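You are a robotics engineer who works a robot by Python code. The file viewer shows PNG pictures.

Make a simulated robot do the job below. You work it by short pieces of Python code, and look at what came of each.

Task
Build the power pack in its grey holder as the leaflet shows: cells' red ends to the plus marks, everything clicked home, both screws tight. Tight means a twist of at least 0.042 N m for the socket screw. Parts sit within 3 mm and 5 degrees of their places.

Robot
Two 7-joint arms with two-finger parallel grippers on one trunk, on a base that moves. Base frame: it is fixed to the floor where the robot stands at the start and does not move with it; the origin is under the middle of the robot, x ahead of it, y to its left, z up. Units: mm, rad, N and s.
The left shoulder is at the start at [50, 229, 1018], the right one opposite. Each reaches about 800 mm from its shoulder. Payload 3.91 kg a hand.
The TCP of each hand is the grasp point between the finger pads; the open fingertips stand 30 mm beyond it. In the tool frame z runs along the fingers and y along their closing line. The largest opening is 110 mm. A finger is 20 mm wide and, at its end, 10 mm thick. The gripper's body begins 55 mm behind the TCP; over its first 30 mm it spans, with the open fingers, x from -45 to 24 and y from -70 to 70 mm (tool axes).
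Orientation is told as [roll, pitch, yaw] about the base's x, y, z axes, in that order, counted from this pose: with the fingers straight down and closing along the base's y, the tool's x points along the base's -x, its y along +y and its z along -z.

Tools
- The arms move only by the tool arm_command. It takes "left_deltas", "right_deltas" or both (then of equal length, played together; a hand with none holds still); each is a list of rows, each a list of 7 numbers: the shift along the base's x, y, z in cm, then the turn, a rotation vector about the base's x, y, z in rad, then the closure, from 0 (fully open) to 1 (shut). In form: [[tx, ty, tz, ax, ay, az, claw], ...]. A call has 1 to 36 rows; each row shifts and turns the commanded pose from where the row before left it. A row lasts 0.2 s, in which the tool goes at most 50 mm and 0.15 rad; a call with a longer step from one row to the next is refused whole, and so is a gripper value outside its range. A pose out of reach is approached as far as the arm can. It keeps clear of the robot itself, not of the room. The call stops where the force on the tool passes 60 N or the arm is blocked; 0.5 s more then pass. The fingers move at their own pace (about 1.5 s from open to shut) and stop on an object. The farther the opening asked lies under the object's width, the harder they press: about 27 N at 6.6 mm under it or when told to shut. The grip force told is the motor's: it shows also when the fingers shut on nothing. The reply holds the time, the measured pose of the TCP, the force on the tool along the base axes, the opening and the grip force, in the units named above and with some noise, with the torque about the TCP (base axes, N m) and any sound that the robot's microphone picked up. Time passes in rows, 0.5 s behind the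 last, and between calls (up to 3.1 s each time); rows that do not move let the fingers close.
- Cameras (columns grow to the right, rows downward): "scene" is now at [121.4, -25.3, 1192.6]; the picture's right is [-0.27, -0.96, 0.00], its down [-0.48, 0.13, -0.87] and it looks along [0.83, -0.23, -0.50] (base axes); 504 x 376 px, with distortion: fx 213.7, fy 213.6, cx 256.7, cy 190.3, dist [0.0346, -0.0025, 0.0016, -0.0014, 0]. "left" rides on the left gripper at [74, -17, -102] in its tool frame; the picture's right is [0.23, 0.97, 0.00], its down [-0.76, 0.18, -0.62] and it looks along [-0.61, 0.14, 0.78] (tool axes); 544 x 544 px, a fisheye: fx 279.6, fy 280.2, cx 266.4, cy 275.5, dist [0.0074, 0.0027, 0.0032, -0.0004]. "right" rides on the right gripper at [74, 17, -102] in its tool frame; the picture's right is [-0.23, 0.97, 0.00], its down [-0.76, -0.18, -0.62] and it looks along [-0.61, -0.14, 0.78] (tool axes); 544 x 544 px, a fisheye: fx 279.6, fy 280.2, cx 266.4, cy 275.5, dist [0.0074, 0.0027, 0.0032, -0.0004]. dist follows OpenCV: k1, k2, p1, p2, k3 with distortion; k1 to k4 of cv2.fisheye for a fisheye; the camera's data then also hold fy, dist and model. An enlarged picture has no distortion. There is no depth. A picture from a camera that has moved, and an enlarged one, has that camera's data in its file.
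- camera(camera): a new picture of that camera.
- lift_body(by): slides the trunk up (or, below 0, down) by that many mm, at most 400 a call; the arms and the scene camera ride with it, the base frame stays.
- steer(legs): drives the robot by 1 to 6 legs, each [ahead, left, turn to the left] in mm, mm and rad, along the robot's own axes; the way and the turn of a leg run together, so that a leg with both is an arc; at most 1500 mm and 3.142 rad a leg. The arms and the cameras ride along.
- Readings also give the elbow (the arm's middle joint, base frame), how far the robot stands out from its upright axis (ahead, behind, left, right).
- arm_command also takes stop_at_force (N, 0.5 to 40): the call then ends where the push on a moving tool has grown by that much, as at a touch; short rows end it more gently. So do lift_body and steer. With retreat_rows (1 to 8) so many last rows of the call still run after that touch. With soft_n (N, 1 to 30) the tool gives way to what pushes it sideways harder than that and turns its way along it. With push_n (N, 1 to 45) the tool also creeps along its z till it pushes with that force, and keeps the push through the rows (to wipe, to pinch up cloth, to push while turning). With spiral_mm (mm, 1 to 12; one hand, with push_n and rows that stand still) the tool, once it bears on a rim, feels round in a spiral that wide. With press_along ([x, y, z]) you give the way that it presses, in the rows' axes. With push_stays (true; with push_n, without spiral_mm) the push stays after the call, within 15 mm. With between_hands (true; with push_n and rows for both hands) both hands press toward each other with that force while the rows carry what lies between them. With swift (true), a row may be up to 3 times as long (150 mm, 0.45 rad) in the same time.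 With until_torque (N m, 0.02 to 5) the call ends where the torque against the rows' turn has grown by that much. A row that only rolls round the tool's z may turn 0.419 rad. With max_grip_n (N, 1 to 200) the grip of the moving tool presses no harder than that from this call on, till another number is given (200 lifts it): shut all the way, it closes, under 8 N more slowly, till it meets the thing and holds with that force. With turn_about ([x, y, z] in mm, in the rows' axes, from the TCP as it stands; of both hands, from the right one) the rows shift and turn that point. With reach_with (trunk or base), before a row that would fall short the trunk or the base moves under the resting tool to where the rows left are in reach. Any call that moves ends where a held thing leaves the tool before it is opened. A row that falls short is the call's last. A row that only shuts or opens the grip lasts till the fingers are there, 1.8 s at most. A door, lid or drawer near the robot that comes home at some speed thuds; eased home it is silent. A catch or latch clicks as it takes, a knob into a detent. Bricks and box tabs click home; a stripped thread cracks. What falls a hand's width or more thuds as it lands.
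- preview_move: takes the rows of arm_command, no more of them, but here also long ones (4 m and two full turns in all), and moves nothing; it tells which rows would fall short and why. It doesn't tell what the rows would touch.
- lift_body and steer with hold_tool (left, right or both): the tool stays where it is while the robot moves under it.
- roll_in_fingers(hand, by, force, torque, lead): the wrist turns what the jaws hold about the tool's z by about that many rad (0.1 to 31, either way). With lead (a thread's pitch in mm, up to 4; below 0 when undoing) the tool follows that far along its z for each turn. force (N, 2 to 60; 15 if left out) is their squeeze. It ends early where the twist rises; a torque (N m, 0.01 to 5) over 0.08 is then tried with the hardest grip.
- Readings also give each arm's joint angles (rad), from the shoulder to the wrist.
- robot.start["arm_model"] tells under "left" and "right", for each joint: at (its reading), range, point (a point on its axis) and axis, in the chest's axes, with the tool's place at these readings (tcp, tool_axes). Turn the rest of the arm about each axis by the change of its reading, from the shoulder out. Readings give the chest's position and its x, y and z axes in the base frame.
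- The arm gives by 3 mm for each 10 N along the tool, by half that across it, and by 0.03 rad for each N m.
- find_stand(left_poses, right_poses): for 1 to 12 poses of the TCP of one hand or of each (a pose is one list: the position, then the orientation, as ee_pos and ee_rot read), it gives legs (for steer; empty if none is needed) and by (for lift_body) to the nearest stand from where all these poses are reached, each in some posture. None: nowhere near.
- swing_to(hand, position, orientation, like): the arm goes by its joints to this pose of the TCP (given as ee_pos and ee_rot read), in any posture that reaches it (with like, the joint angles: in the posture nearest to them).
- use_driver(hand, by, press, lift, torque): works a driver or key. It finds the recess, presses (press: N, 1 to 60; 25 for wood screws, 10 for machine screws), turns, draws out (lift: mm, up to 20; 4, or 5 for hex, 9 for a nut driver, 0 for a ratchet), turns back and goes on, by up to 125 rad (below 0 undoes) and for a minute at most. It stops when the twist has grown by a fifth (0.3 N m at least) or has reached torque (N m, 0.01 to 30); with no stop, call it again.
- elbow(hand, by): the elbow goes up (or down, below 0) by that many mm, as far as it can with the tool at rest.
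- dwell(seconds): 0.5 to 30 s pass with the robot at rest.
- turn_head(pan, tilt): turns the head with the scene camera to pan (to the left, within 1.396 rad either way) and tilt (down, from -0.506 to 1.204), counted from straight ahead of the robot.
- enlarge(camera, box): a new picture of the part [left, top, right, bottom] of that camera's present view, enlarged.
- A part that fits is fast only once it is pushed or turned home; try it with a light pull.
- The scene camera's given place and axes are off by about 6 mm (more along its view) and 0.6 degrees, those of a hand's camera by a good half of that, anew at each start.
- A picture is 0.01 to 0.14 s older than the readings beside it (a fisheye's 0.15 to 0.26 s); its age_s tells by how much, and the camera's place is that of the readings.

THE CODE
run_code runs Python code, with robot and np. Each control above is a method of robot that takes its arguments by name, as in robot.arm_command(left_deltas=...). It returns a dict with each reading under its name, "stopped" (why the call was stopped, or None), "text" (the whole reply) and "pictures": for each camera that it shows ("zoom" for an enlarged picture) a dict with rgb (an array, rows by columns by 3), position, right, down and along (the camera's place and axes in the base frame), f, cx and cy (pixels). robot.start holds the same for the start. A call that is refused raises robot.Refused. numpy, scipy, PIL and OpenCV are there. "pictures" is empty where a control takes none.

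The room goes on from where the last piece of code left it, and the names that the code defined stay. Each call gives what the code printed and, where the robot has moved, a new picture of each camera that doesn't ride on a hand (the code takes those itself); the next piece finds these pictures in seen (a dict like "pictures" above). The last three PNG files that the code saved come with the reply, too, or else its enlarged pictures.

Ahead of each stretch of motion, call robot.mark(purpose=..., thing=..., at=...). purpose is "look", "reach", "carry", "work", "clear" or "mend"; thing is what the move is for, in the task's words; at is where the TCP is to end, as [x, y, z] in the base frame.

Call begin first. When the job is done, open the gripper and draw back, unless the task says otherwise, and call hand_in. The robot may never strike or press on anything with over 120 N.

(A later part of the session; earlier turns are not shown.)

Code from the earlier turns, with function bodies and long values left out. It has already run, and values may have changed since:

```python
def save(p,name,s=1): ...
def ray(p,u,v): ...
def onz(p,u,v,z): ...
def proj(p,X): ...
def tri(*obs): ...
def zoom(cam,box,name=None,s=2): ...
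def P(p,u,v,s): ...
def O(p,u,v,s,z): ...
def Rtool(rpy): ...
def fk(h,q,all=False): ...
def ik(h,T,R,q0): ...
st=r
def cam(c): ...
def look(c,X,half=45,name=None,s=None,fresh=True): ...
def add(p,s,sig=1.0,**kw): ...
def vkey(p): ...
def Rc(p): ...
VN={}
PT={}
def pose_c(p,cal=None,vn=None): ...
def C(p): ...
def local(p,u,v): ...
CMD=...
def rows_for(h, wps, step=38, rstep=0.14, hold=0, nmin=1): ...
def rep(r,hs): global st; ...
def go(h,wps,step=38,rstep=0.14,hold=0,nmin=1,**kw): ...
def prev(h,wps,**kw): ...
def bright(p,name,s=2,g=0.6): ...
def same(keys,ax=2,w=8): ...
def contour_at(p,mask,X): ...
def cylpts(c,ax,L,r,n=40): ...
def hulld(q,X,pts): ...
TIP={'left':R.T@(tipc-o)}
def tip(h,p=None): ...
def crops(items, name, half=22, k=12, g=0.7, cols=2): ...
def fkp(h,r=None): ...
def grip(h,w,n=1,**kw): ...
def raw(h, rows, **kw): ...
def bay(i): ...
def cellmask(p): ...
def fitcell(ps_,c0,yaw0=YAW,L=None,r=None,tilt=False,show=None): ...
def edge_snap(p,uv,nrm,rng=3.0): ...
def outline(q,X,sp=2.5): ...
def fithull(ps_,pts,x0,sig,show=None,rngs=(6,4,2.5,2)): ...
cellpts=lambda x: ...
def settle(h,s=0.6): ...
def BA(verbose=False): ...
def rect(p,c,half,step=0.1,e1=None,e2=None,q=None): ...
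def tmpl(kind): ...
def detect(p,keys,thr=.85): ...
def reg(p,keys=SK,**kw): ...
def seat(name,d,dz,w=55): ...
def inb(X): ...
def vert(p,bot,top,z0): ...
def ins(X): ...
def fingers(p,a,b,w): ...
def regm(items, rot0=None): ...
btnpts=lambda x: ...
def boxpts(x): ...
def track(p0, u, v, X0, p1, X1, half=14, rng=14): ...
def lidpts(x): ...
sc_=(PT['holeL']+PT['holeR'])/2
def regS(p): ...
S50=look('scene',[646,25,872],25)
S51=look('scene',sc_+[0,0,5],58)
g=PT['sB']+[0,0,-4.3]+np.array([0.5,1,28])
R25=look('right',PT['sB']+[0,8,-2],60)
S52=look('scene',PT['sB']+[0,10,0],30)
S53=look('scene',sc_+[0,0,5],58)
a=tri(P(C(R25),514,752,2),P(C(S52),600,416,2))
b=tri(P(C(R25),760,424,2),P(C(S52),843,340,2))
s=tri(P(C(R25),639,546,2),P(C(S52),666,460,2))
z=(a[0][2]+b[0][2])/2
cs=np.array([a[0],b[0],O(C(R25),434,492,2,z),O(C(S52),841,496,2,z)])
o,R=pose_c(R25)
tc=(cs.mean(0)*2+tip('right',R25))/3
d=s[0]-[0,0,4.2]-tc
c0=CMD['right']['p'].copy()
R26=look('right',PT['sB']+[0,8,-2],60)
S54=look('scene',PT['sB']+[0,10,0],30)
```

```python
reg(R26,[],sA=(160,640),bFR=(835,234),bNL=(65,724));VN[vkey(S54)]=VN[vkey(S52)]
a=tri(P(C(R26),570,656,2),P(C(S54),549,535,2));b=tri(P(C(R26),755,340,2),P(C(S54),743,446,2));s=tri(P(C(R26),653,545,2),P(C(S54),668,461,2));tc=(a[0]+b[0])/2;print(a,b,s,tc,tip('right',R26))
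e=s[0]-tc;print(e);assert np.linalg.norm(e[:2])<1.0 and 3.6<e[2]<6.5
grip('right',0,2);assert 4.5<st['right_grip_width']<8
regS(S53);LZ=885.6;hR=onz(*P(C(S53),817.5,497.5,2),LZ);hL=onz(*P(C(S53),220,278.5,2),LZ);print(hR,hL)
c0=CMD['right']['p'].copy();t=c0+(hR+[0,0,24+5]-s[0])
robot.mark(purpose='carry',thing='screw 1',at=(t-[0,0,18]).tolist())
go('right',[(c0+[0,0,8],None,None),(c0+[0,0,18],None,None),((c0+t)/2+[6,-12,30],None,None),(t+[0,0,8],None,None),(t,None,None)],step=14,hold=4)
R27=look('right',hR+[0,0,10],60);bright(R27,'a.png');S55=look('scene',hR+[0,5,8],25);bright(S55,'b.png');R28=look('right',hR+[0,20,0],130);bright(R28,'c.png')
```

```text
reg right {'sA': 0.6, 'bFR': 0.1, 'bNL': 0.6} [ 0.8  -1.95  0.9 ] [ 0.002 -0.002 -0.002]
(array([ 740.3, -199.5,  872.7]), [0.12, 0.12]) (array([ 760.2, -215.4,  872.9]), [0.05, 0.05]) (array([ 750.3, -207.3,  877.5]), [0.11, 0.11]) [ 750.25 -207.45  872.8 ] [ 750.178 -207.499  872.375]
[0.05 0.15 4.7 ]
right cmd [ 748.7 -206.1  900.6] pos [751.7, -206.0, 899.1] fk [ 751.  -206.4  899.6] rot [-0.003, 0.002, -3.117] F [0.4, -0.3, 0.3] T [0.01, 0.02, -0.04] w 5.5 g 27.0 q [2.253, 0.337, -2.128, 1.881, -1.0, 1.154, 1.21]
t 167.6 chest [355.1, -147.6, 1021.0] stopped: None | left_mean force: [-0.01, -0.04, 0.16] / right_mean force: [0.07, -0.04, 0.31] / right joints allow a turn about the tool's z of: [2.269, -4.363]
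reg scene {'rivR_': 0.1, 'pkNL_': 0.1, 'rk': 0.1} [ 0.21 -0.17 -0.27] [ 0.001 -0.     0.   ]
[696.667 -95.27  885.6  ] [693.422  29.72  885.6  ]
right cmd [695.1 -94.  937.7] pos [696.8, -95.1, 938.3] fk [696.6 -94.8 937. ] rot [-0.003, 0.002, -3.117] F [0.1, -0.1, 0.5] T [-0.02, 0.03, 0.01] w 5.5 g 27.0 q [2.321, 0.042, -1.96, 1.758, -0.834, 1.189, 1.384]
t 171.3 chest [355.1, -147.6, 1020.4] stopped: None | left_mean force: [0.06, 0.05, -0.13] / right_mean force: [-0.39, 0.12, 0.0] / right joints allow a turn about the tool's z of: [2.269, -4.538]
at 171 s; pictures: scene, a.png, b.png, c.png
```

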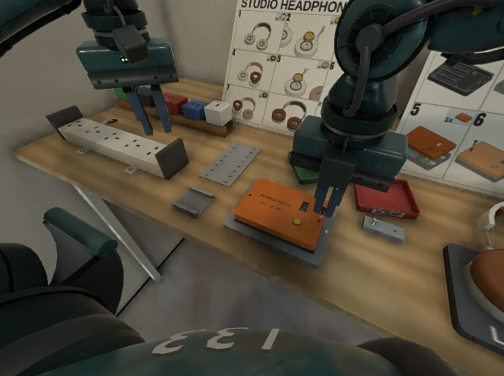

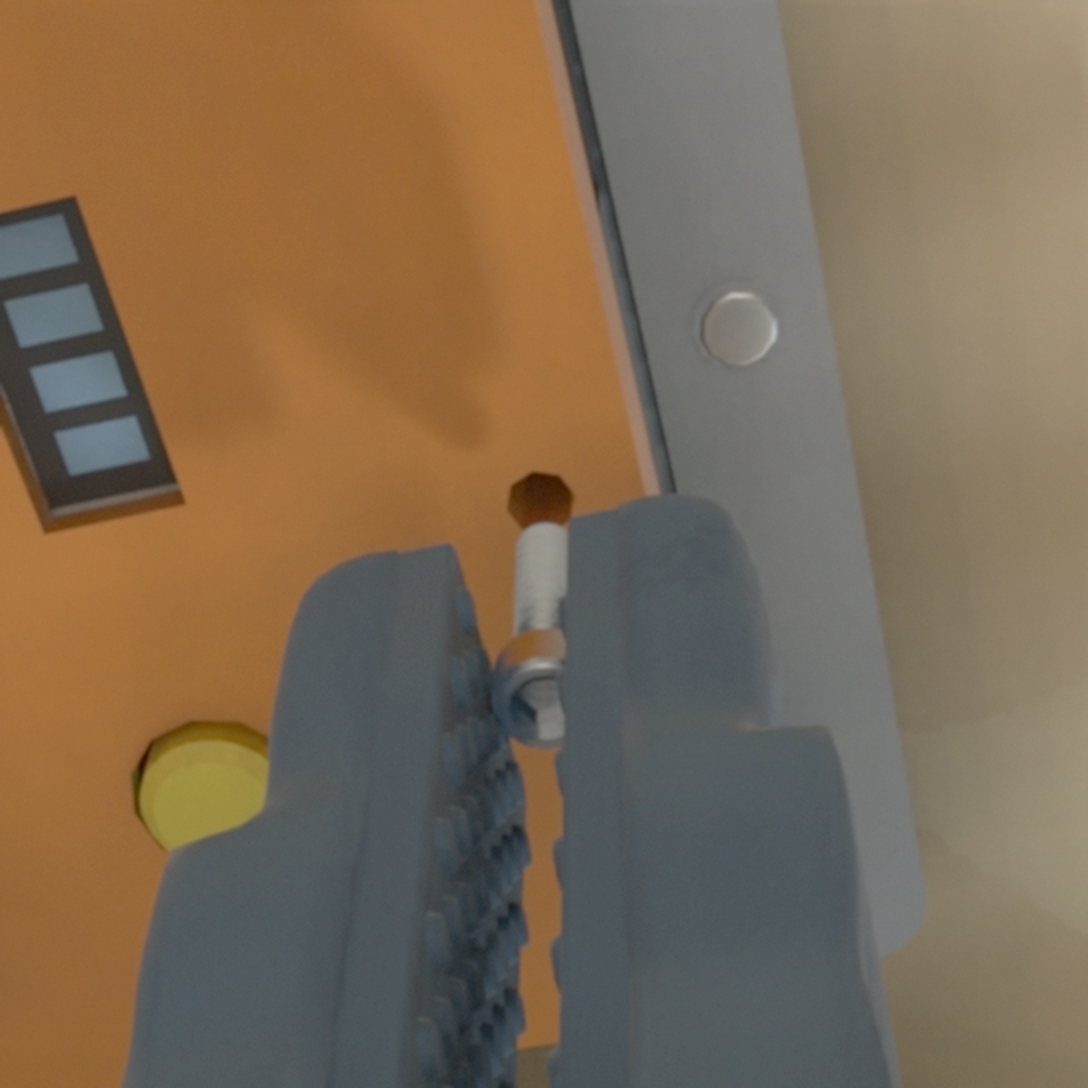

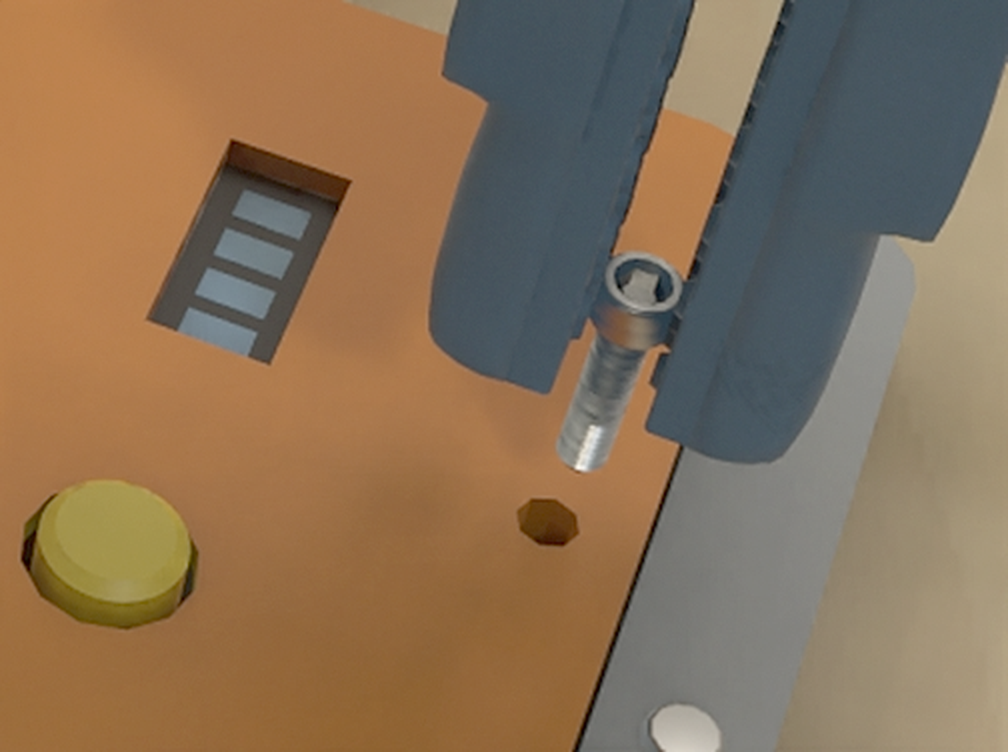

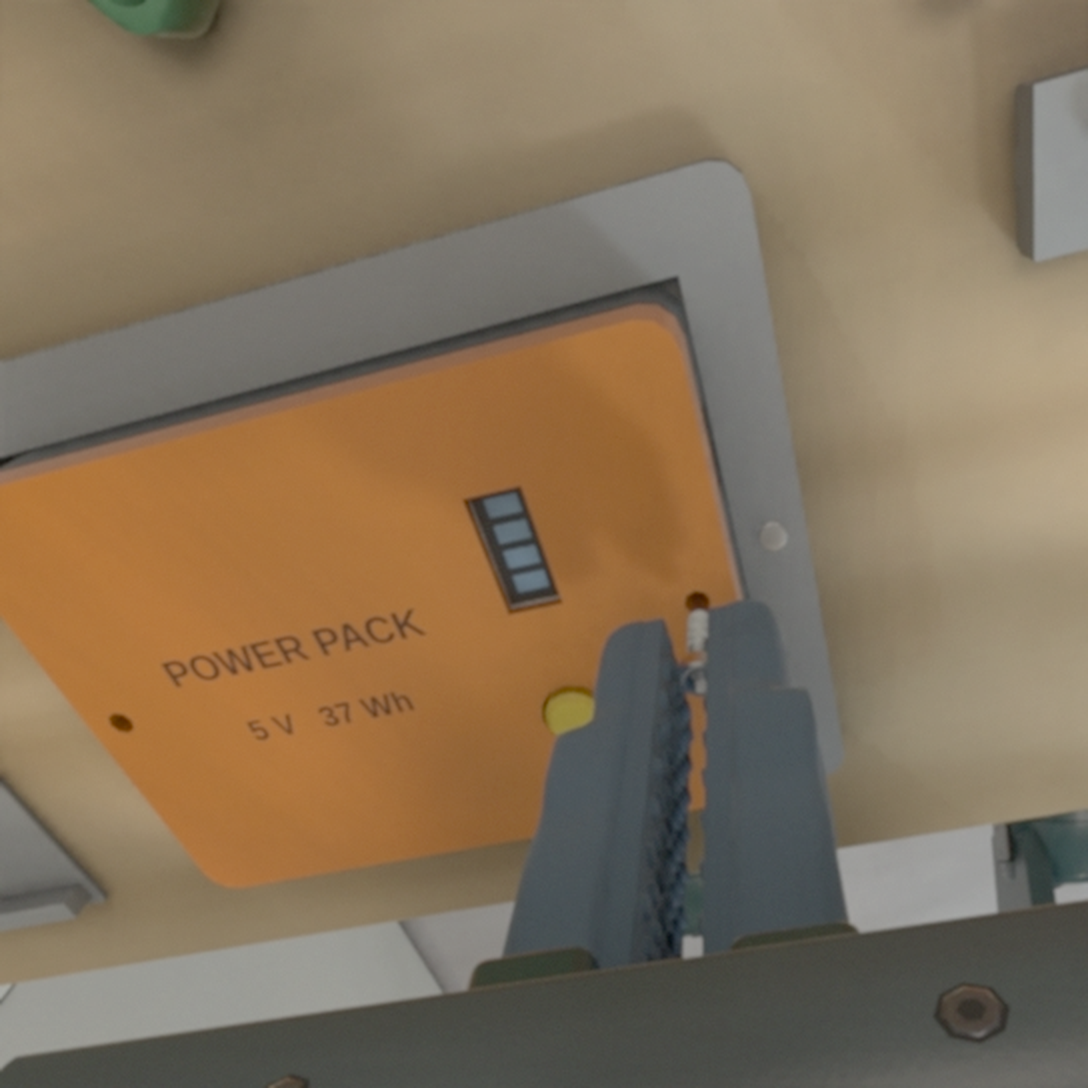

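```python
PT['hR']=hR;PT['hL']=hL
for k,u,v in[('w1',678,331),('w2',731,347),('w3',697,429),('w4',642,411)]:PT[k]=onz(*P(C(S53),u,v,2),LZ)
regm([(R27,'hR',540.5,502),(R27,'w2',76,196),(R27,'w3',187,504),(R27,'w4',45,533),(R28,'hL',121,722)])
regm([(S55,'hR',548,522),(S55,'w1',231,139),(S55,'w2',352,181),(S55,'w3',270,365),(S55,'w4',146,320)])
h=tri(P(C(R27),540.5,502,2),P(C(S55),548,522,2));tp_=tri(P(C(R27),543,541,2),P(C(S55),583,455,2));hd=tri(P(C(R27),545,706,2),P(C(S55),644,285,2));print(h,tp_,hd,tp_[0]-h[0],hd[0]-h[0],tip('right',R27))
```

```text
regm [-1.4  1.5 -3.3 -2.9  1.2 -1.6  4.8  4.6  0.4 -0.2] [ 1.54 -0.16  0.28] [-0.002  0.001  0.003]
regm [-0.6  0.3 -1.   0.9 -0.8 -3.9  2.3 -0.8  0.5  2.4] [ 0.39 -0.47 -0.56] [-0.002 -0.001  0.004]
(array([696.7, -95.3, 885.6]), [0.04, 0.04]) (array([697.7, -96. , 893.8]), [0.12, 0.12]) (array([697.3, -96.3, 915.3]), [0.07, 0.07]) [ 1.  -0.7  8.2] [ 0.6 -1.  29.7] [697.806 -96.511 911.571]
at 171 s; pictures: none, as the robot has not moved
```

```python
raw('right',[[-.85,.8,-1.5,0],[0,0,-1.5,0],[0,0,-1,0]]+[[0,0,0,0]]*3)
R29=look('right',hR+[0,0,10],60);bright(R29,'a.png');S56=look('scene',hR+[0,5,8],25);bright(S56,'b.png')
regm([(R29,k)+track(R27,u,v,PT[k],R29,PT[k],12,16) for k,u,v in[('w2',76,196),('w3',187,504),('w4',45,533)]],VN[vkey(R27)][3:]);VN[vkey(S56)]=VN[vkey(S55)]
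dd=np.array([-.85,.8,-4])
Y=tri(P(C(R29),*track(R27,545,706,hd[0],R29,hd[0]+dd,16,14),2),P(C(S56),*track(S55,644,285,hd[0],S56,hd[0]+dd,16,14),2));print(Y,Y[0]-hd[0],Y[0]-hR)
```

```text
right cmd [694.2 -93.2 933.7] pos [697.0, -95.5, 934.3] fk [697.1 -93.6 934.5] rot [-0.003, 0.002, -3.117] F [-0.5, 0.0, -0.2] T [0.01, -0.04, 0.05] w 5.5 g 26.6 q [2.318, 0.038, -1.963, 1.759, -0.84, 1.18, 1.389]
t 172.6 chest [355.1, -147.6, 1020.4] stopped: None | left_mean force: [-0.08, 0.18, -0.68] / right_mean force: [-0.14, 0.34, 0.27] / right joints allow a turn about the tool's z of: [2.269, -4.538]
weak 45 533 0.66759413
regm [ 0.4  0.4  2.9 -5.8 -7.8  2.9] [ 3.26 -2.14  4.02] [-0.002  0.     0.003]
(array([696.5, -95.6, 912.2]), [0.14, 0.14]) [-0.8  0.7 -3.1] [-0.167 -0.33  26.6  ]
at 173 s; pictures: scene, a.png, b.png
```

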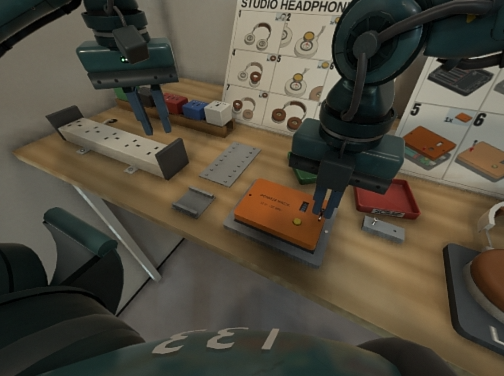

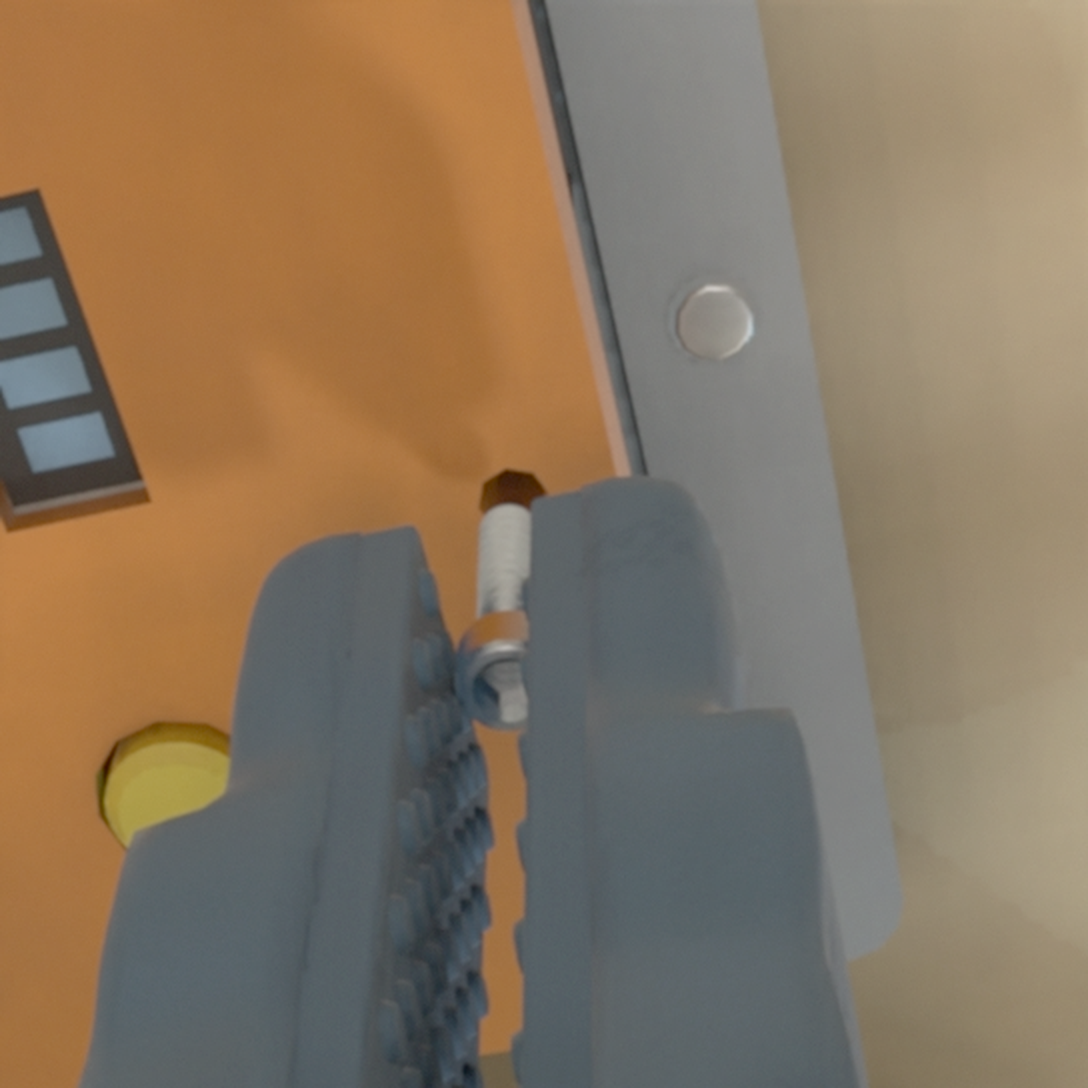

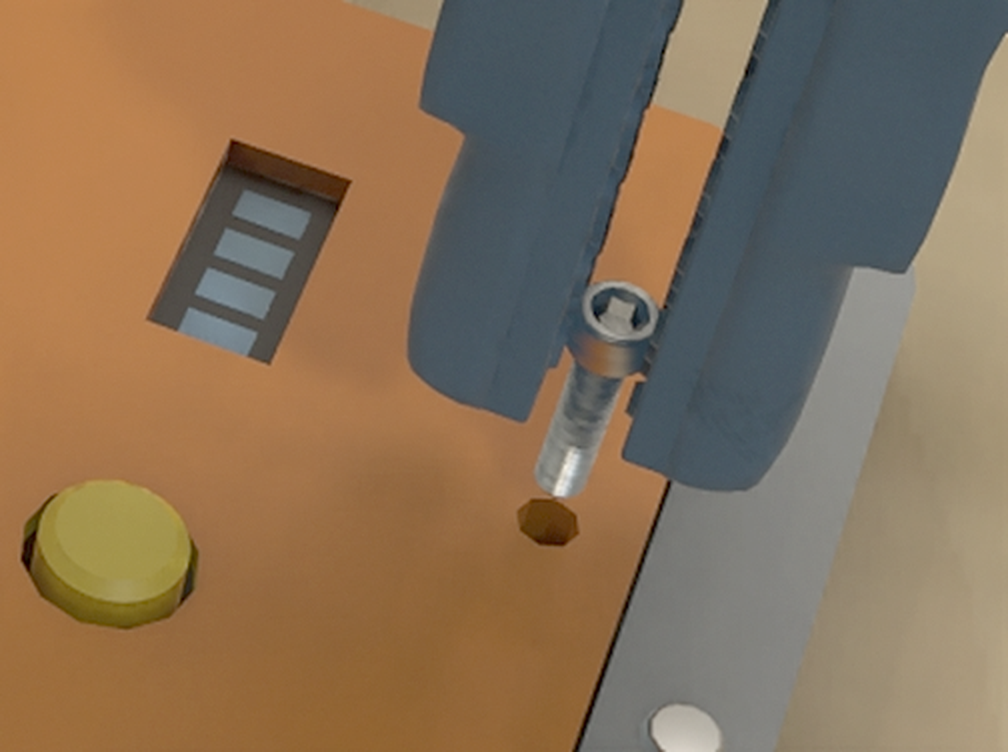

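```python
robot.mark(purpose='work',thing='screw 1',at=(CMD['right']['p']+[0,0,-18]).tolist())
r=raw('right',[[0,0,-1,0]]*20+[[0,0,0,0]]*2,stop_at_force=3)
settle('right',.5)
R30=look('right',hR+[0,0,5],60);bright(R30,'a.png');S57=look('scene',hR+[0,5,8],25);bright(S57,'b.png');print(tip('right',R30))
```

```text
right cmd [697.3 -94.1 914.2] pos [697.3, -94.1, 914.2] fk [697.2 -93.4 915. ] rot [-0.001, 0.002, -3.117] F [-0.4, 0.7, 0.9] T [0.0, -0.04, -0.01] w 5.5 g 27.1 q [2.293, 0.024, -1.99, 1.778, -0.869, 1.134, 1.407]
t 177.0 chest [355.1, -147.6, 1020.4] stopped: stopped in row 19 (right hand): the force on the tool changed by as much as was asked; the commanded pose now lies on the row's line, as far along as the tool got | right joints allow a turn about the tool's z of: [2.269, -4.538] / stopped in row 19 (right hand): the force on the tool changed by as much as was asked; the commanded pose now lies on the row's line, as far along as the tool got
right cmd [697.3 -94.1 914.2] pos [697.3, -94.1, 914.2] fk [697.4 -93.9 915.2] rot [-0.001, 0.004, -3.117] F [2.9, -0.3, -0.3] T [-0.03, -0.06, -0.03] w 5.5 g 27.0 q [2.295, 0.024, -1.99, 1.78, -0.871, 1.134, 1.41]
t 177.5 chest [355.4, -147.7, 1020.4] stopped: None | left_mean force: [-0.02, 0.5, -0.06] / right_mean force: [0.88, 0.0, 0.5]
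[696.084 -94.013 888.498]
at 178 s; pictures: scene, a.png, b.png
```

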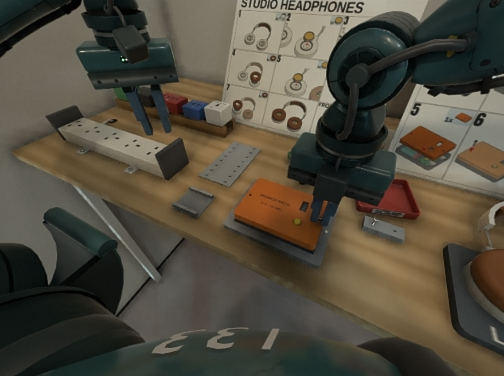

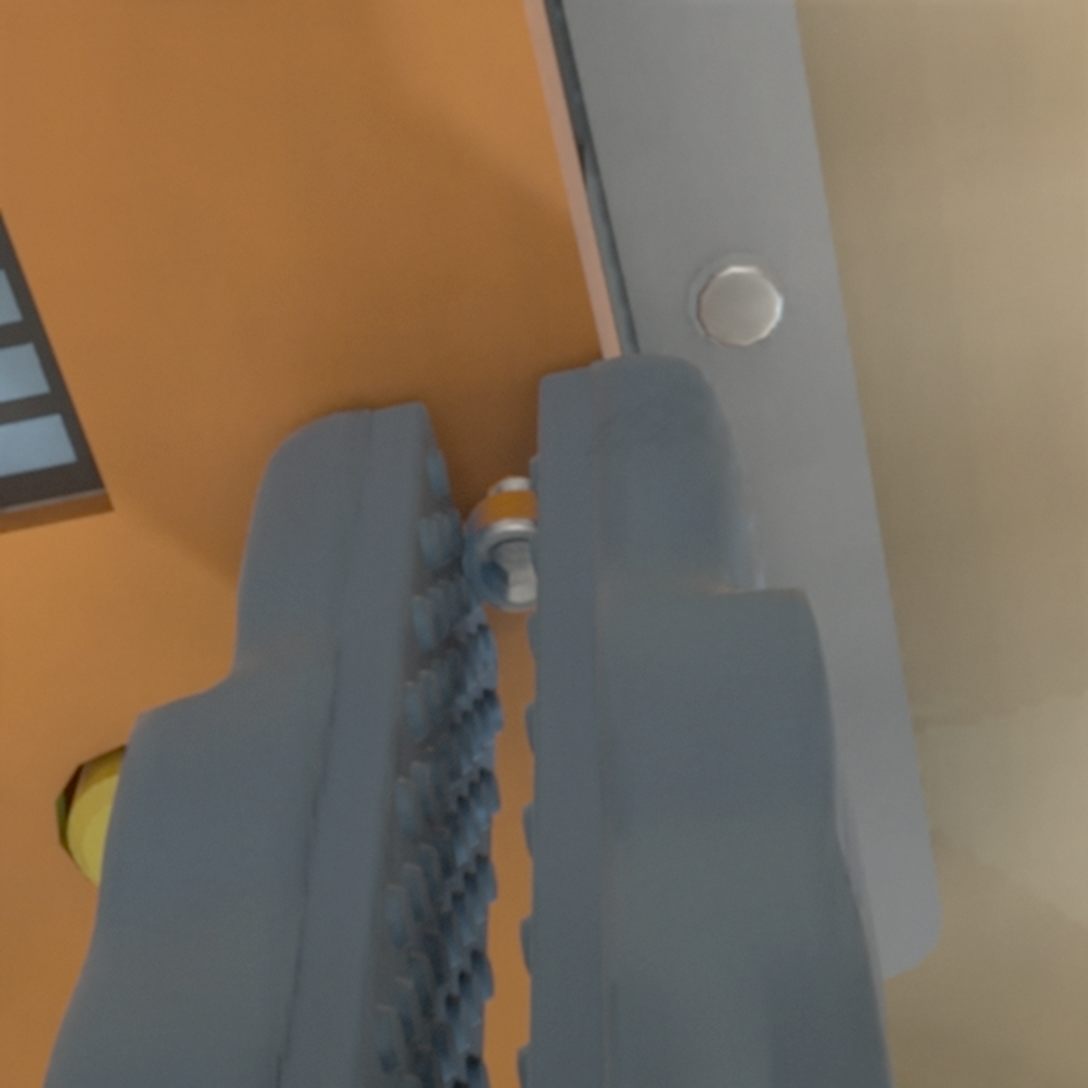

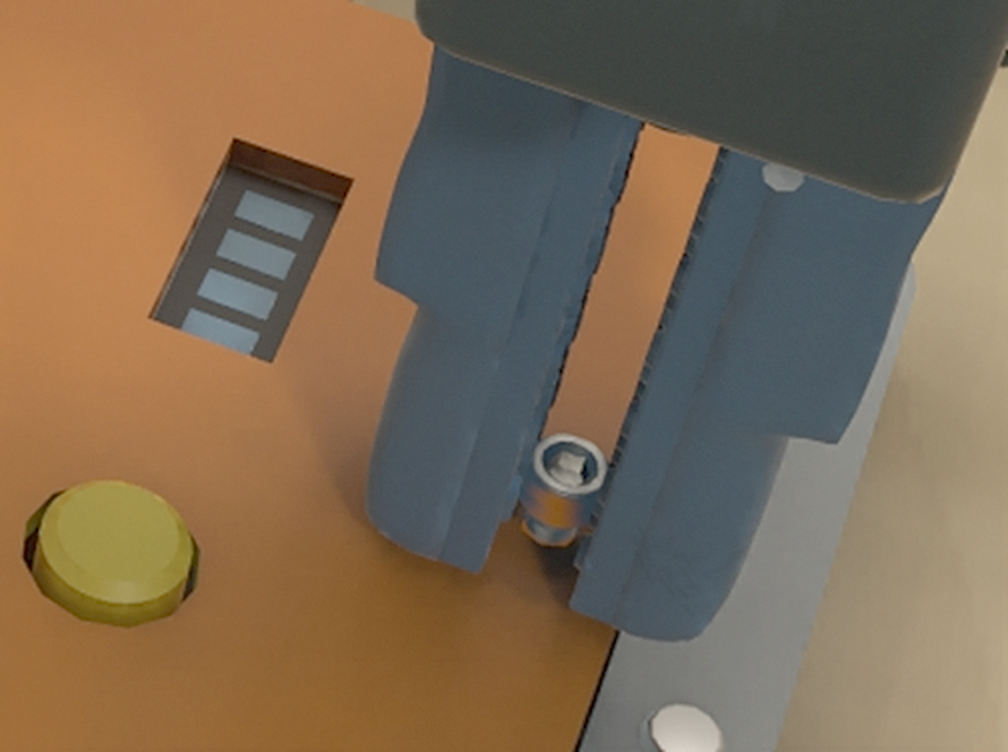

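```python
def roll(h,**kw):
    r=robot.roll_in_fingers(hand=h,**kw);CMD[h]['p']=np.array(r[h+'_ee_pos'],float);CMD[h]['w']=r[h+'_grip_width']
    q=r[h+'_joint angles'];y=r[h+'_ee_rot'][2];ref=(-1.65-q[6]) if h=='right' else (q[6]+1.75);CMD[h]['rpy'][2]=y+2*np.pi*np.round((ref-y)/2/np.pi)
    rep(r,[h]);return r
def headz(p,u,v,H):
    hs=np.arange(880,920,.02);uv=proj(C(p),np.c_[np.tile(H[:2],(len(hs),1)),hs])*2+.5;e=np.linalg.norm(uv-[u,v],axis=1);return round(hs[e.argmin()]-LZ,2),e.min().round(1)
def regW(p): regm([(p,k)+track(S55,u,v,PT[k],p,PT[k],8,12) for k,u,v in[('w1',231,139),('w2',352,181),('w3',270,365),('w4',146,320)]],VN[vkey(S55)][3:])
regW(S57);print(headz(S57,570,463,hR))
r=roll('right',by=12,force=15,torque=0.06,lead=0.6)
R31=look('right',hR+[0,0,5],60);bright(R31,'a.png');S58=look('scene',hR+[0,5,8],25);bright(S58,'b.png');print(tip('right',R31))
```

```text
regm [-1.2  0.9 -1.2 -3.6  2.  -0.7  0.5  2.7] [-0.21 -0.48 -0.28] [-0.002 -0.002  0.006]
(np.float64(7.68), np.float64(1.3))
right cmd [697.5 -94.1 914. ] pos [697.5, -94.1, 914.0] fk [697.2 -94.1 914.4] rot [0.005, -0.006, -2.551] F [0.1, -0.2, 0.1] T [0.0, 0.0, 0.01] w 12.6 g 0.1 q [2.107, 0.084, -1.812, 1.772, -1.065, 1.314, 0.96]
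t 206.7 chest [355.4, -147.5, 1019.1] stopped: None | left_mean force: [0.14, 0.07, 0.01] / right_mean force: [0.06, -0.12, 0.03] / fingers rolled: 12.008 / strokes: 6
[695.601 -94.555 888.976]
at 207 s; pictures: scene, a.png, b.png
```

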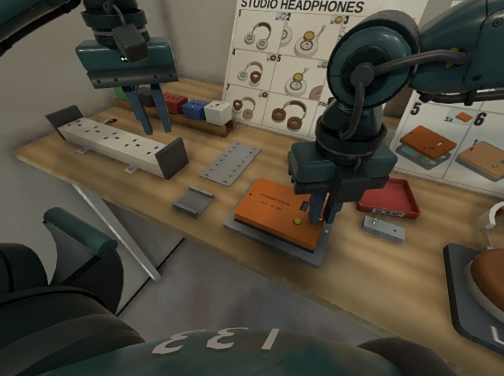

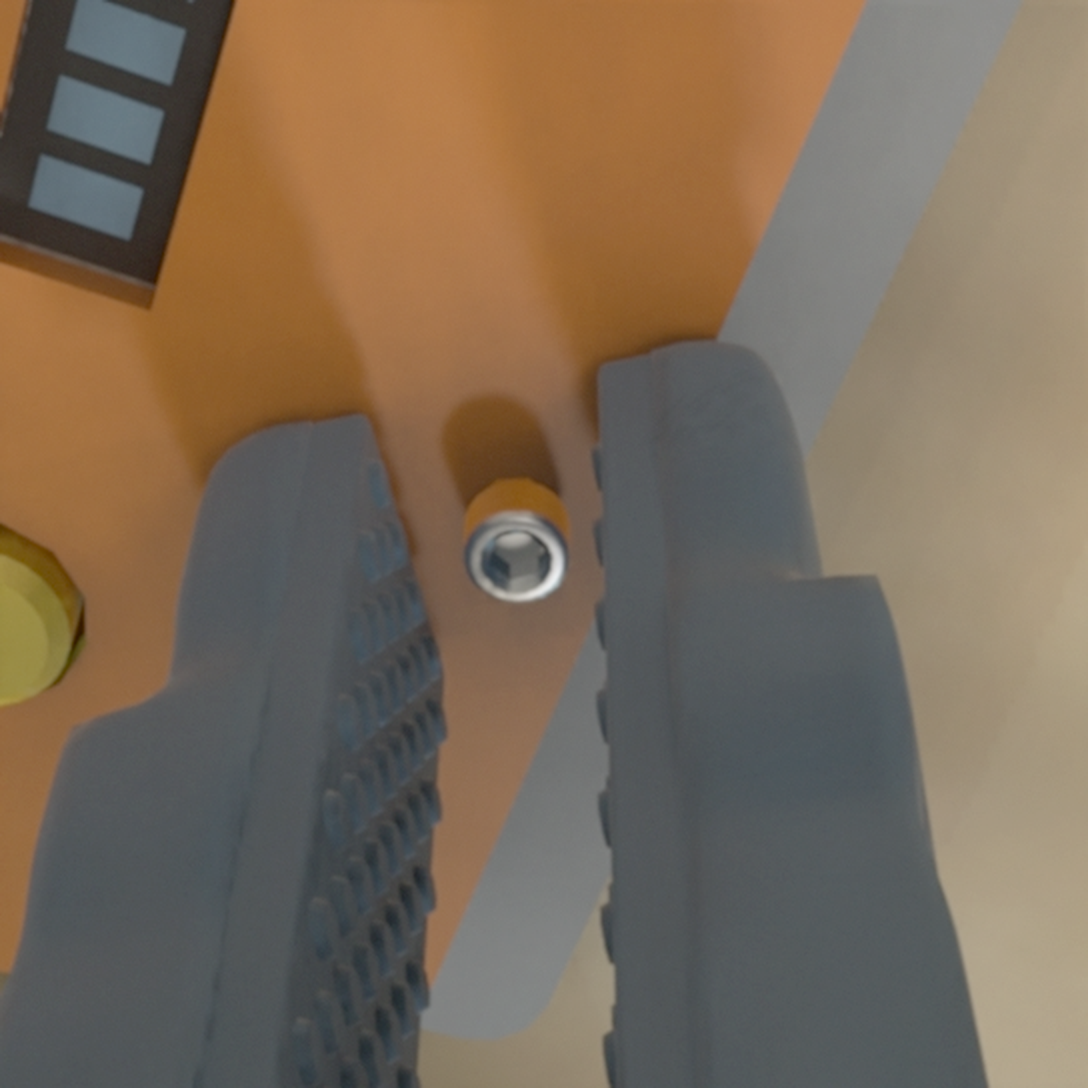

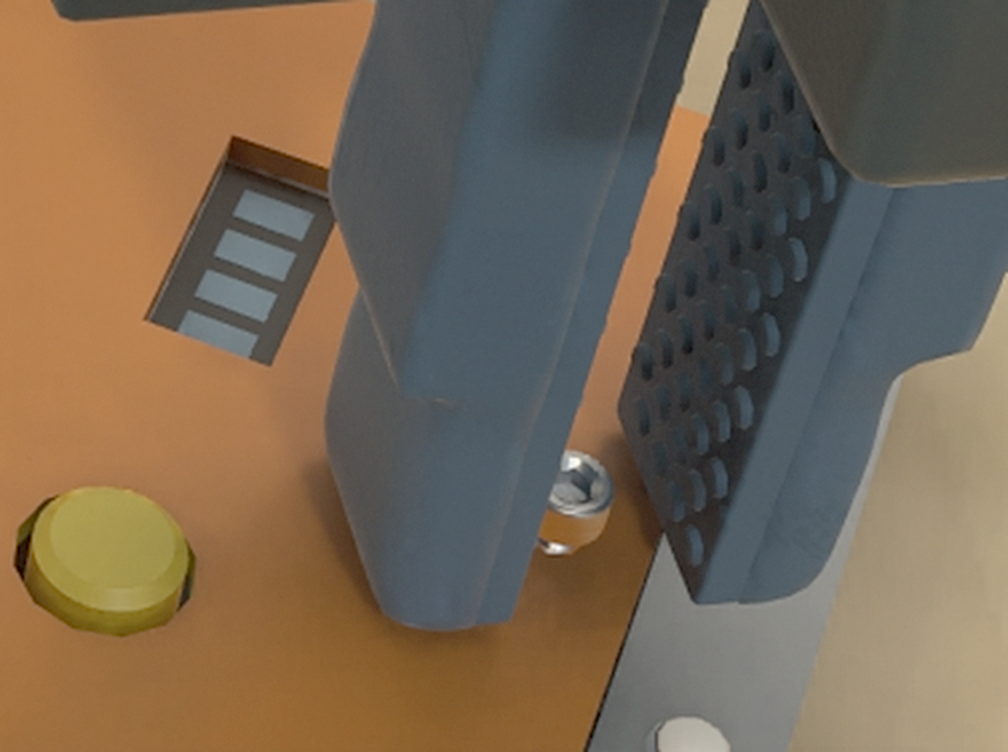

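```python
regm([(S58,'w1',232,136),(S58,'w3',270,367),(S58,'w4',144,321)],VN[vkey(S57)][3:]);print(headz(S58,575,483,hR))
regm([(R31,'w3',150,309)],VN[vkey(R27)][3:]*0)
print(tri(P(C(R31),517,560,2),P(C(S58),575,483,2)),tri(P(C(R31),444,665,2),P(C(S58),512,622,2)),tri(P(C(R31),597,365,2),P(C(S58),616,407,2)),tip('right',R31))
```

```text
regm [-2.3  0.1  2.5 -1.6 -0.1  1.4] [-0.15 -0.51 -0.18] [-0.003 -0.001  0.007]
(np.float64(5.96), np.float64(5.7))
regm [ 0. -0.] [ 1.29 -1.24 -0.63] [-0. -0.  0.]
(array([696.6, -95.7, 891.6]), [0.03, 0.03]) (array([685. , -95.1, 887.3]), [0.11, 0.11]) (array([708.9, -96.2, 887.8]), [0.06, 0.06]) [696.905 -95.809 888.343]
at 207 s; pictures: none, as the robot has not moved
```

```python
r=roll('right',by=24,force=25,torque=0.07,lead=0.42);print(r['text'])
R32=look('right',hR+[0,0,5],60);bright(R32,'a.png');S59=look('scene',hR+[0,5,8],25);bright(S59,'b.png');print(tip('right',R32))
```

```text
right cmd [697.2 -94.  915.3] pos [697.2, -94.0, 915.3] fk [698.2 -93.4 914.1] rot [0.008, -0.001, -2.768] F [-0.5, 0.6, 0.0] T [0.02, -0.01, -0.01] w 12.6 g 0.1 q [2.094, 0.086, -1.801, 1.77, -1.08, 1.323, 1.183]
t 258.6 chest [355.4, -147.5, 1019.1] stopped: the twist at the wrist rose to the torque asked for | left_mean force: [-0.5, -0.16, 0.49] / right_mean force: [0.17, -0.05, 0.1] / fingers rolled: 20.106 / strokes: 10 / stopped: the twist at the wrist rose to the torque asked for
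time_s: 258.6
left_ee_pos: [690.4, 214.2, 989.3]
left_ee_rot: [0.0, 0.005, 0.798]
left_ft_force: [0.1, -0.7, 0.6]
left_mean force: [-0.5, -0.16, 0.49]
left_wrist_torque: [-0.03, 0.02, -0.01]
left_grip_width: 19.9
left_grasp_force: 0.1
left_joint angles: [2.155, 1.386, -1.651, 2.039, -1.232, 1.958, -1.627]
left_elbow: [471.9, 380.5, 1060.4]
right_ee_pos: [697.2, -94.0, 915.3]
right_ee_rot: [0.008, -0.001, -2.768]
right_ft_force: [-0.5, 0.6, 0.0]
right_mean force: [0.17, -0.05, 0.1]
right_wrist_torque: [0.02, -0.01, -0.01]
right_grip_width: 12.6
right_grasp_force: 0.1
right_joint angles: [2.094, 0.086, -1.801, 1.77, -1.08, 1.323, 1.183]
right_elbow: [674.5, -384.9, 1170.2]
trunk travel left (down, up): [-239.0, 264.0]
robot x, y, heading: [354.9, -149.4, -0.005]
stands out: [441.0, 295.0, 593.0, 295.0]
chest position: [355.4, -147.5, 1019.1]
chest axes: [[1.0, -0.0028, 0.0], [0.0028, 1.0, 0.0], [0.0, 0.0, 1.0]]
head pan, tilt: [0.501, 0.799]
fingers rolled: 20.106
strokes: 10
stopped: the twist at the wrist rose to the torque asked for
[696.872 -92.909 888.243]
at 259 s; pictures: scene, a.png, b.png
```

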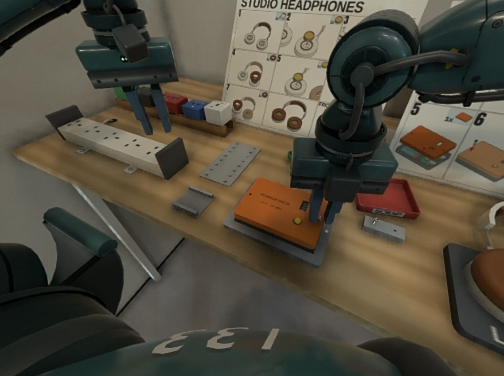

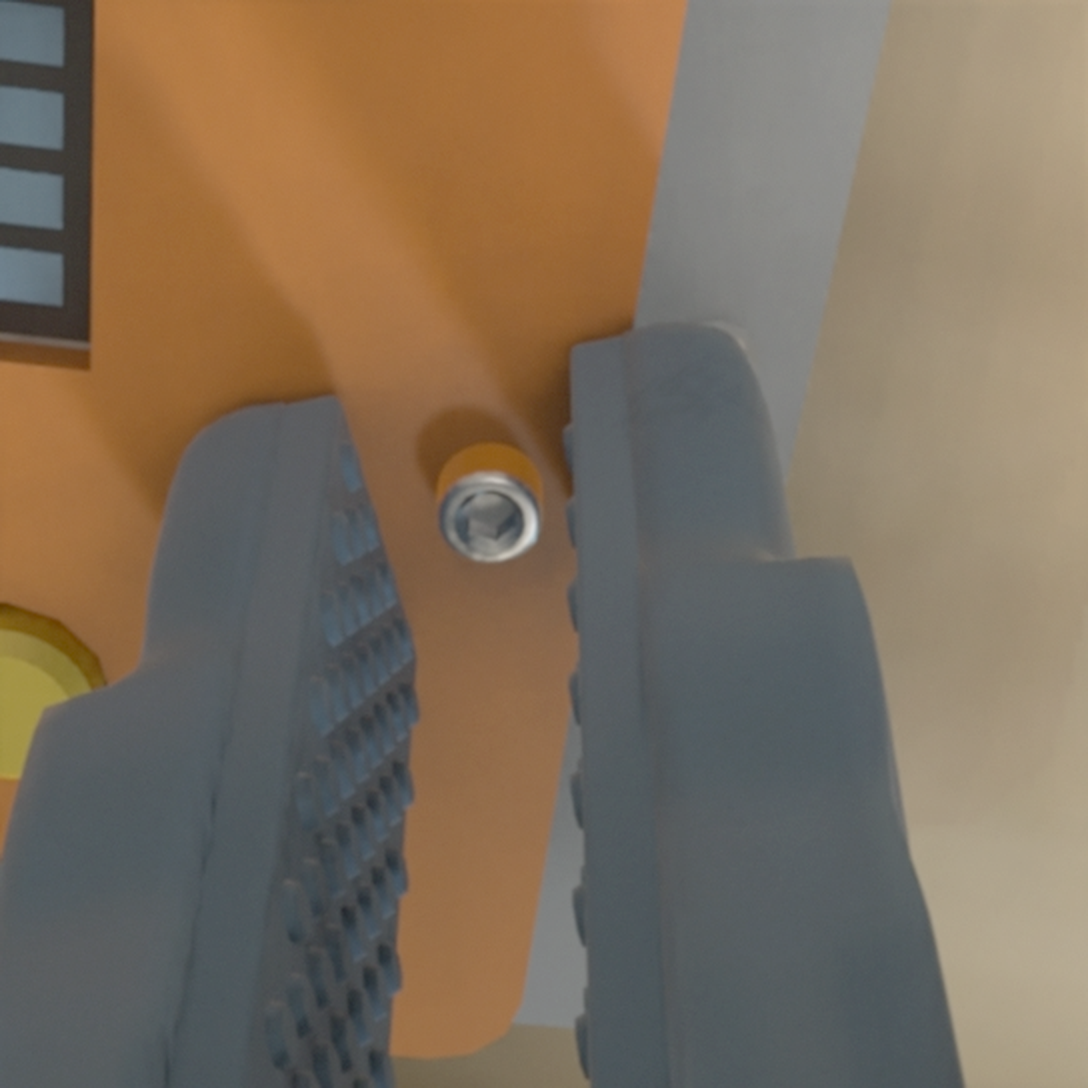

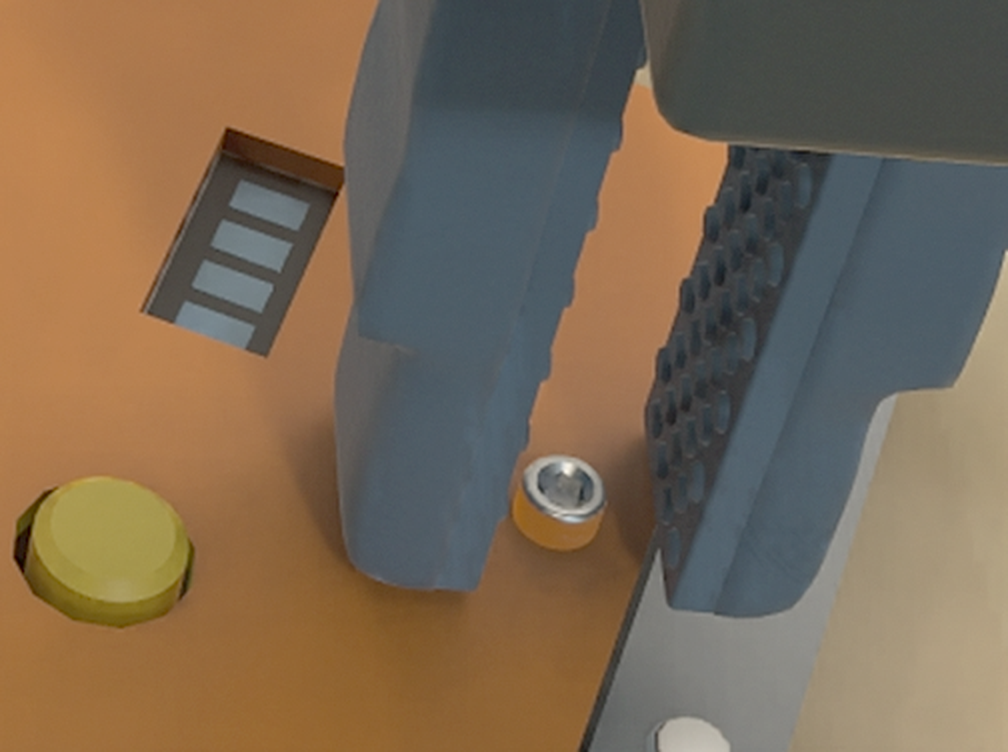

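```python
regm([(S59,'w1',226,127),(S59,'w3',267,357),(S59,'w4',139,311)],VN[vkey(S57)][3:]);print(headz(S59,564,487,hR))
regm([(R32,'w3',89,369)],VN[vkey(R27)][3:]*0)
print(tri(P(C(R32),491,521,2),P(C(S59),564,487,2)),tri(P(C(R32),416,646,2),P(C(S59),477,591,2)),tri(P(C(R32),570,346,2),P(C(S59),643,414,2)),tip('right',R32))
H=tri(P(C(R32),491,521,2),P(C(S59),564,487,2))[0]
hp=lambda x:cylpts(np.array([x[0],x[1],x[2]-x[3]/2]),[0,0,1],x[3],x[4])
print('in block',fithull([R25,S52],hp,np.r_[PT['sB'],4,3.5],[1,1,1,1,.3],rngs=(3,2,2)))
print('on lid',fithull([R32,S59],hp,np.r_[H,4,3.5],[1,1,1,1,.3],rngs=(3,2,2)))
L32=look('left',hR,30);bright(L32,'a.png');crops([(S59,560,505),(R32,488,480)],'b.png',half=45,k=6)
```

```text
regm [-1.  -0.2  0.8 -1.4  0.1  1.7] [-0.52 -1.12 -0.69] [-0.003 -0.001  0.006]
(np.float64(4.08), np.float64(4.5))
regm [0.1 0. ] [-0.03 -2.94 -0.21] [-0.  0.  0.]
(array([696.9, -95.7, 889.4]), [0.11, 0.11]) (array([685.7, -92.5, 887.3]), [0.06, 0.06]) (array([708.5, -98.9, 887.7]), [0.02, 0.02]) [696.84  -95.885 888.033]
in block (array([ 750.316, -207.108,  876.758,    3.117,    3.281]), 0.3)
on lid (array([697.05 , -95.661, 889.018,   3.428,   3.262]), 0.23)
at 259 s; pictures: a.png, b.png
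```

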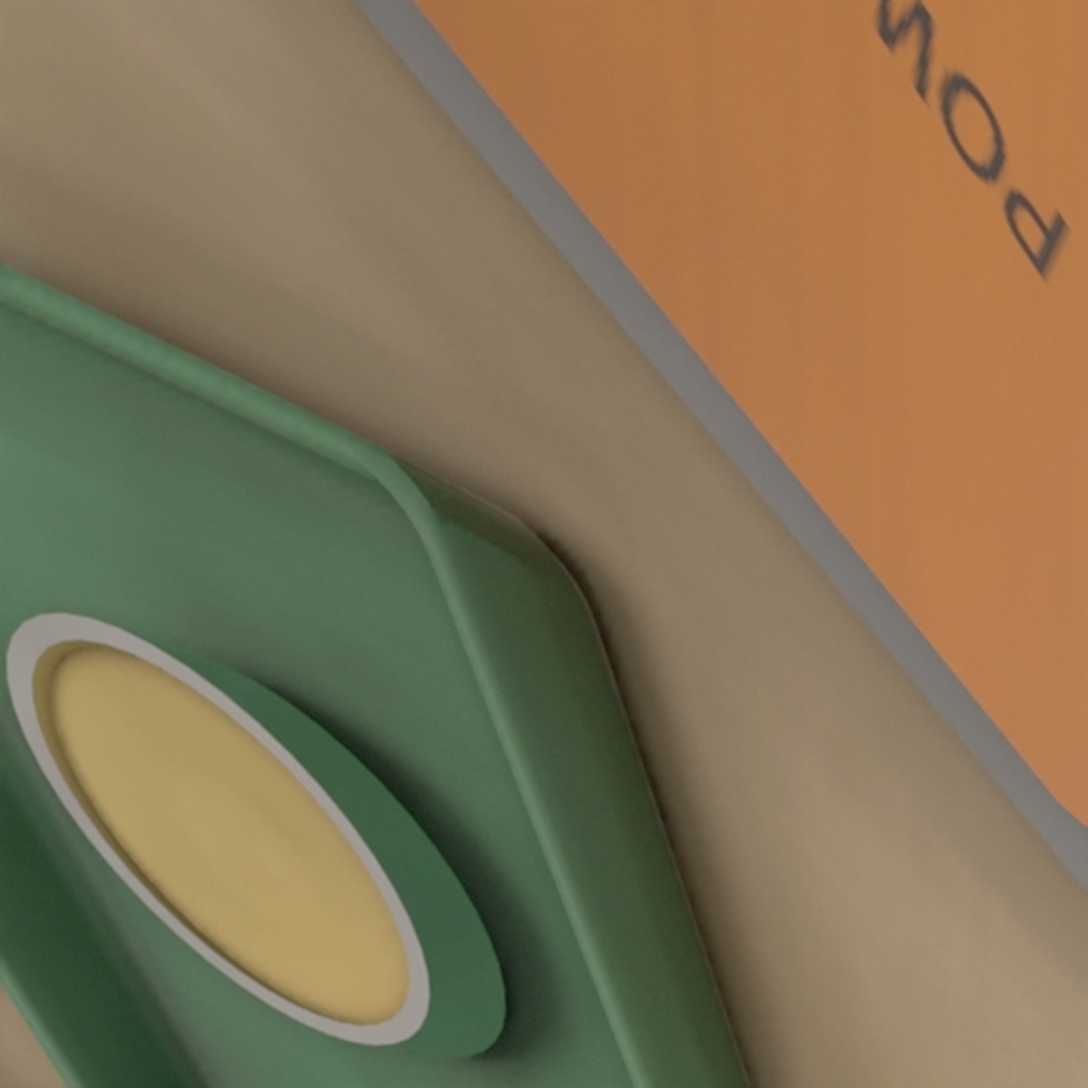

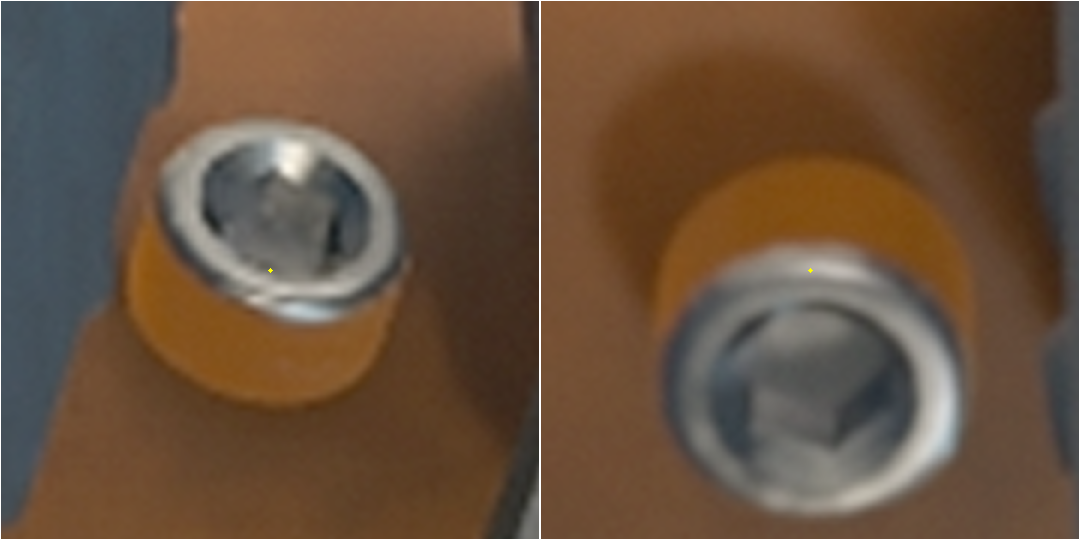

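```python
c0=CMD['right']['p'].copy();off=c0-tip('right',R32);print(off,CMD['right'])
g=PT['sA']+[0,0,-4.5]+off
w=[(c0+[0,0,14],None,15),([725,-135,938],None,16),(g+[0,0,28],-np.pi+.03,16),(g+[0,0,13],None,16)]
prev('right',w+[(hL+[0,0,55],None,None),(hL+[0,0,29],None,None)],step=22)
print(ik('right',hL+[0,0,29]-np.array(st['chest position']),Rtool([0,0,-3.1]),st['right_joint angles']))
```

```text
[ 0.36   1.885 27.267] {'p': array([697.2, -94. , 915.3]), 'rpy': array([ 0.   ,  0.   , -2.768]), 'w': 12.6}
25 every row is in reach
(array([ 1.99 , -0.291, -1.7  ,  1.327, -1.116,  1.438,  1.519]), np.float64(0.009019154702268746))
at 259 s; pictures: scene
```

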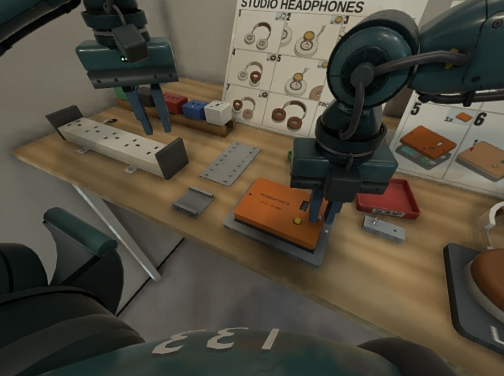

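```python
robot.mark(purpose='clear',thing='left hand, away from the power pack',at=[620,320,1000])
go('left',[([620,320,1000],None,None)],step=36)
robot.mark(purpose='reach',thing='screw 2',at=g.tolist())
go('right',w,step=22,hold=4)
R33=look('right',PT['sA']+[0,0,-2],60);bright(R33,'a.png');S60=look('scene',PT['sA']+[0,-10,0],30);bright(S60,'b.png');print(tip('right',R33))
S61=look('scene',sc_+[0,0,5],58);bright(S61,'c.png')
```

```text
left cmd [ 620.  320. 1000.] pos [661.3, 257.7, 992.5] fk [663.5 257.8 993.3] rot [0.0, 0.003, 0.796] F [-0.9, 0.3, 0.8] T [0.02, -0.01, 0.01] w 19.9 g 0.0 q [2.983, 1.501, -2.447, 2.042, -1.239, 2.007, -1.768]
t 260.0 chest [355.8, -147.8, 1019.2] stopped: None | left hand out of reach, approached as far as the arm can: row 2 (row 2: joint 1, 6 at its end (1 is at the shoulder); short by 13.0 mm and 0.0 rad) / left joints allow a turn about the tool's z of: [1.222, -4.712]
right cmd [ 749.9 -173.4  913.3] pos [749.9, -172.6, 912.9] fk [ 751.  -173.1  913.4] rot [0.005, 0.002, -3.11] F [-0.1, 0.2, 0.3] T [-0.03, 0.01, -0.04] w 15.9 g 0.0 q [2.098, 0.311, -1.895, 1.801, -1.108, 1.339, 1.314]
t 263.1 chest [355.8, -147.7, 1019.3] stopped: None | left_mean force: [0.18, 0.23, 0.09] / right_mean force: [-0.18, 0.01, 0.26] / right joints allow a turn about the tool's z of: [2.269, -4.363]
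[ 750.598 -173.086  885.62 ]
at 263 s; pictures: scene, a.png, b.png, c.png
```

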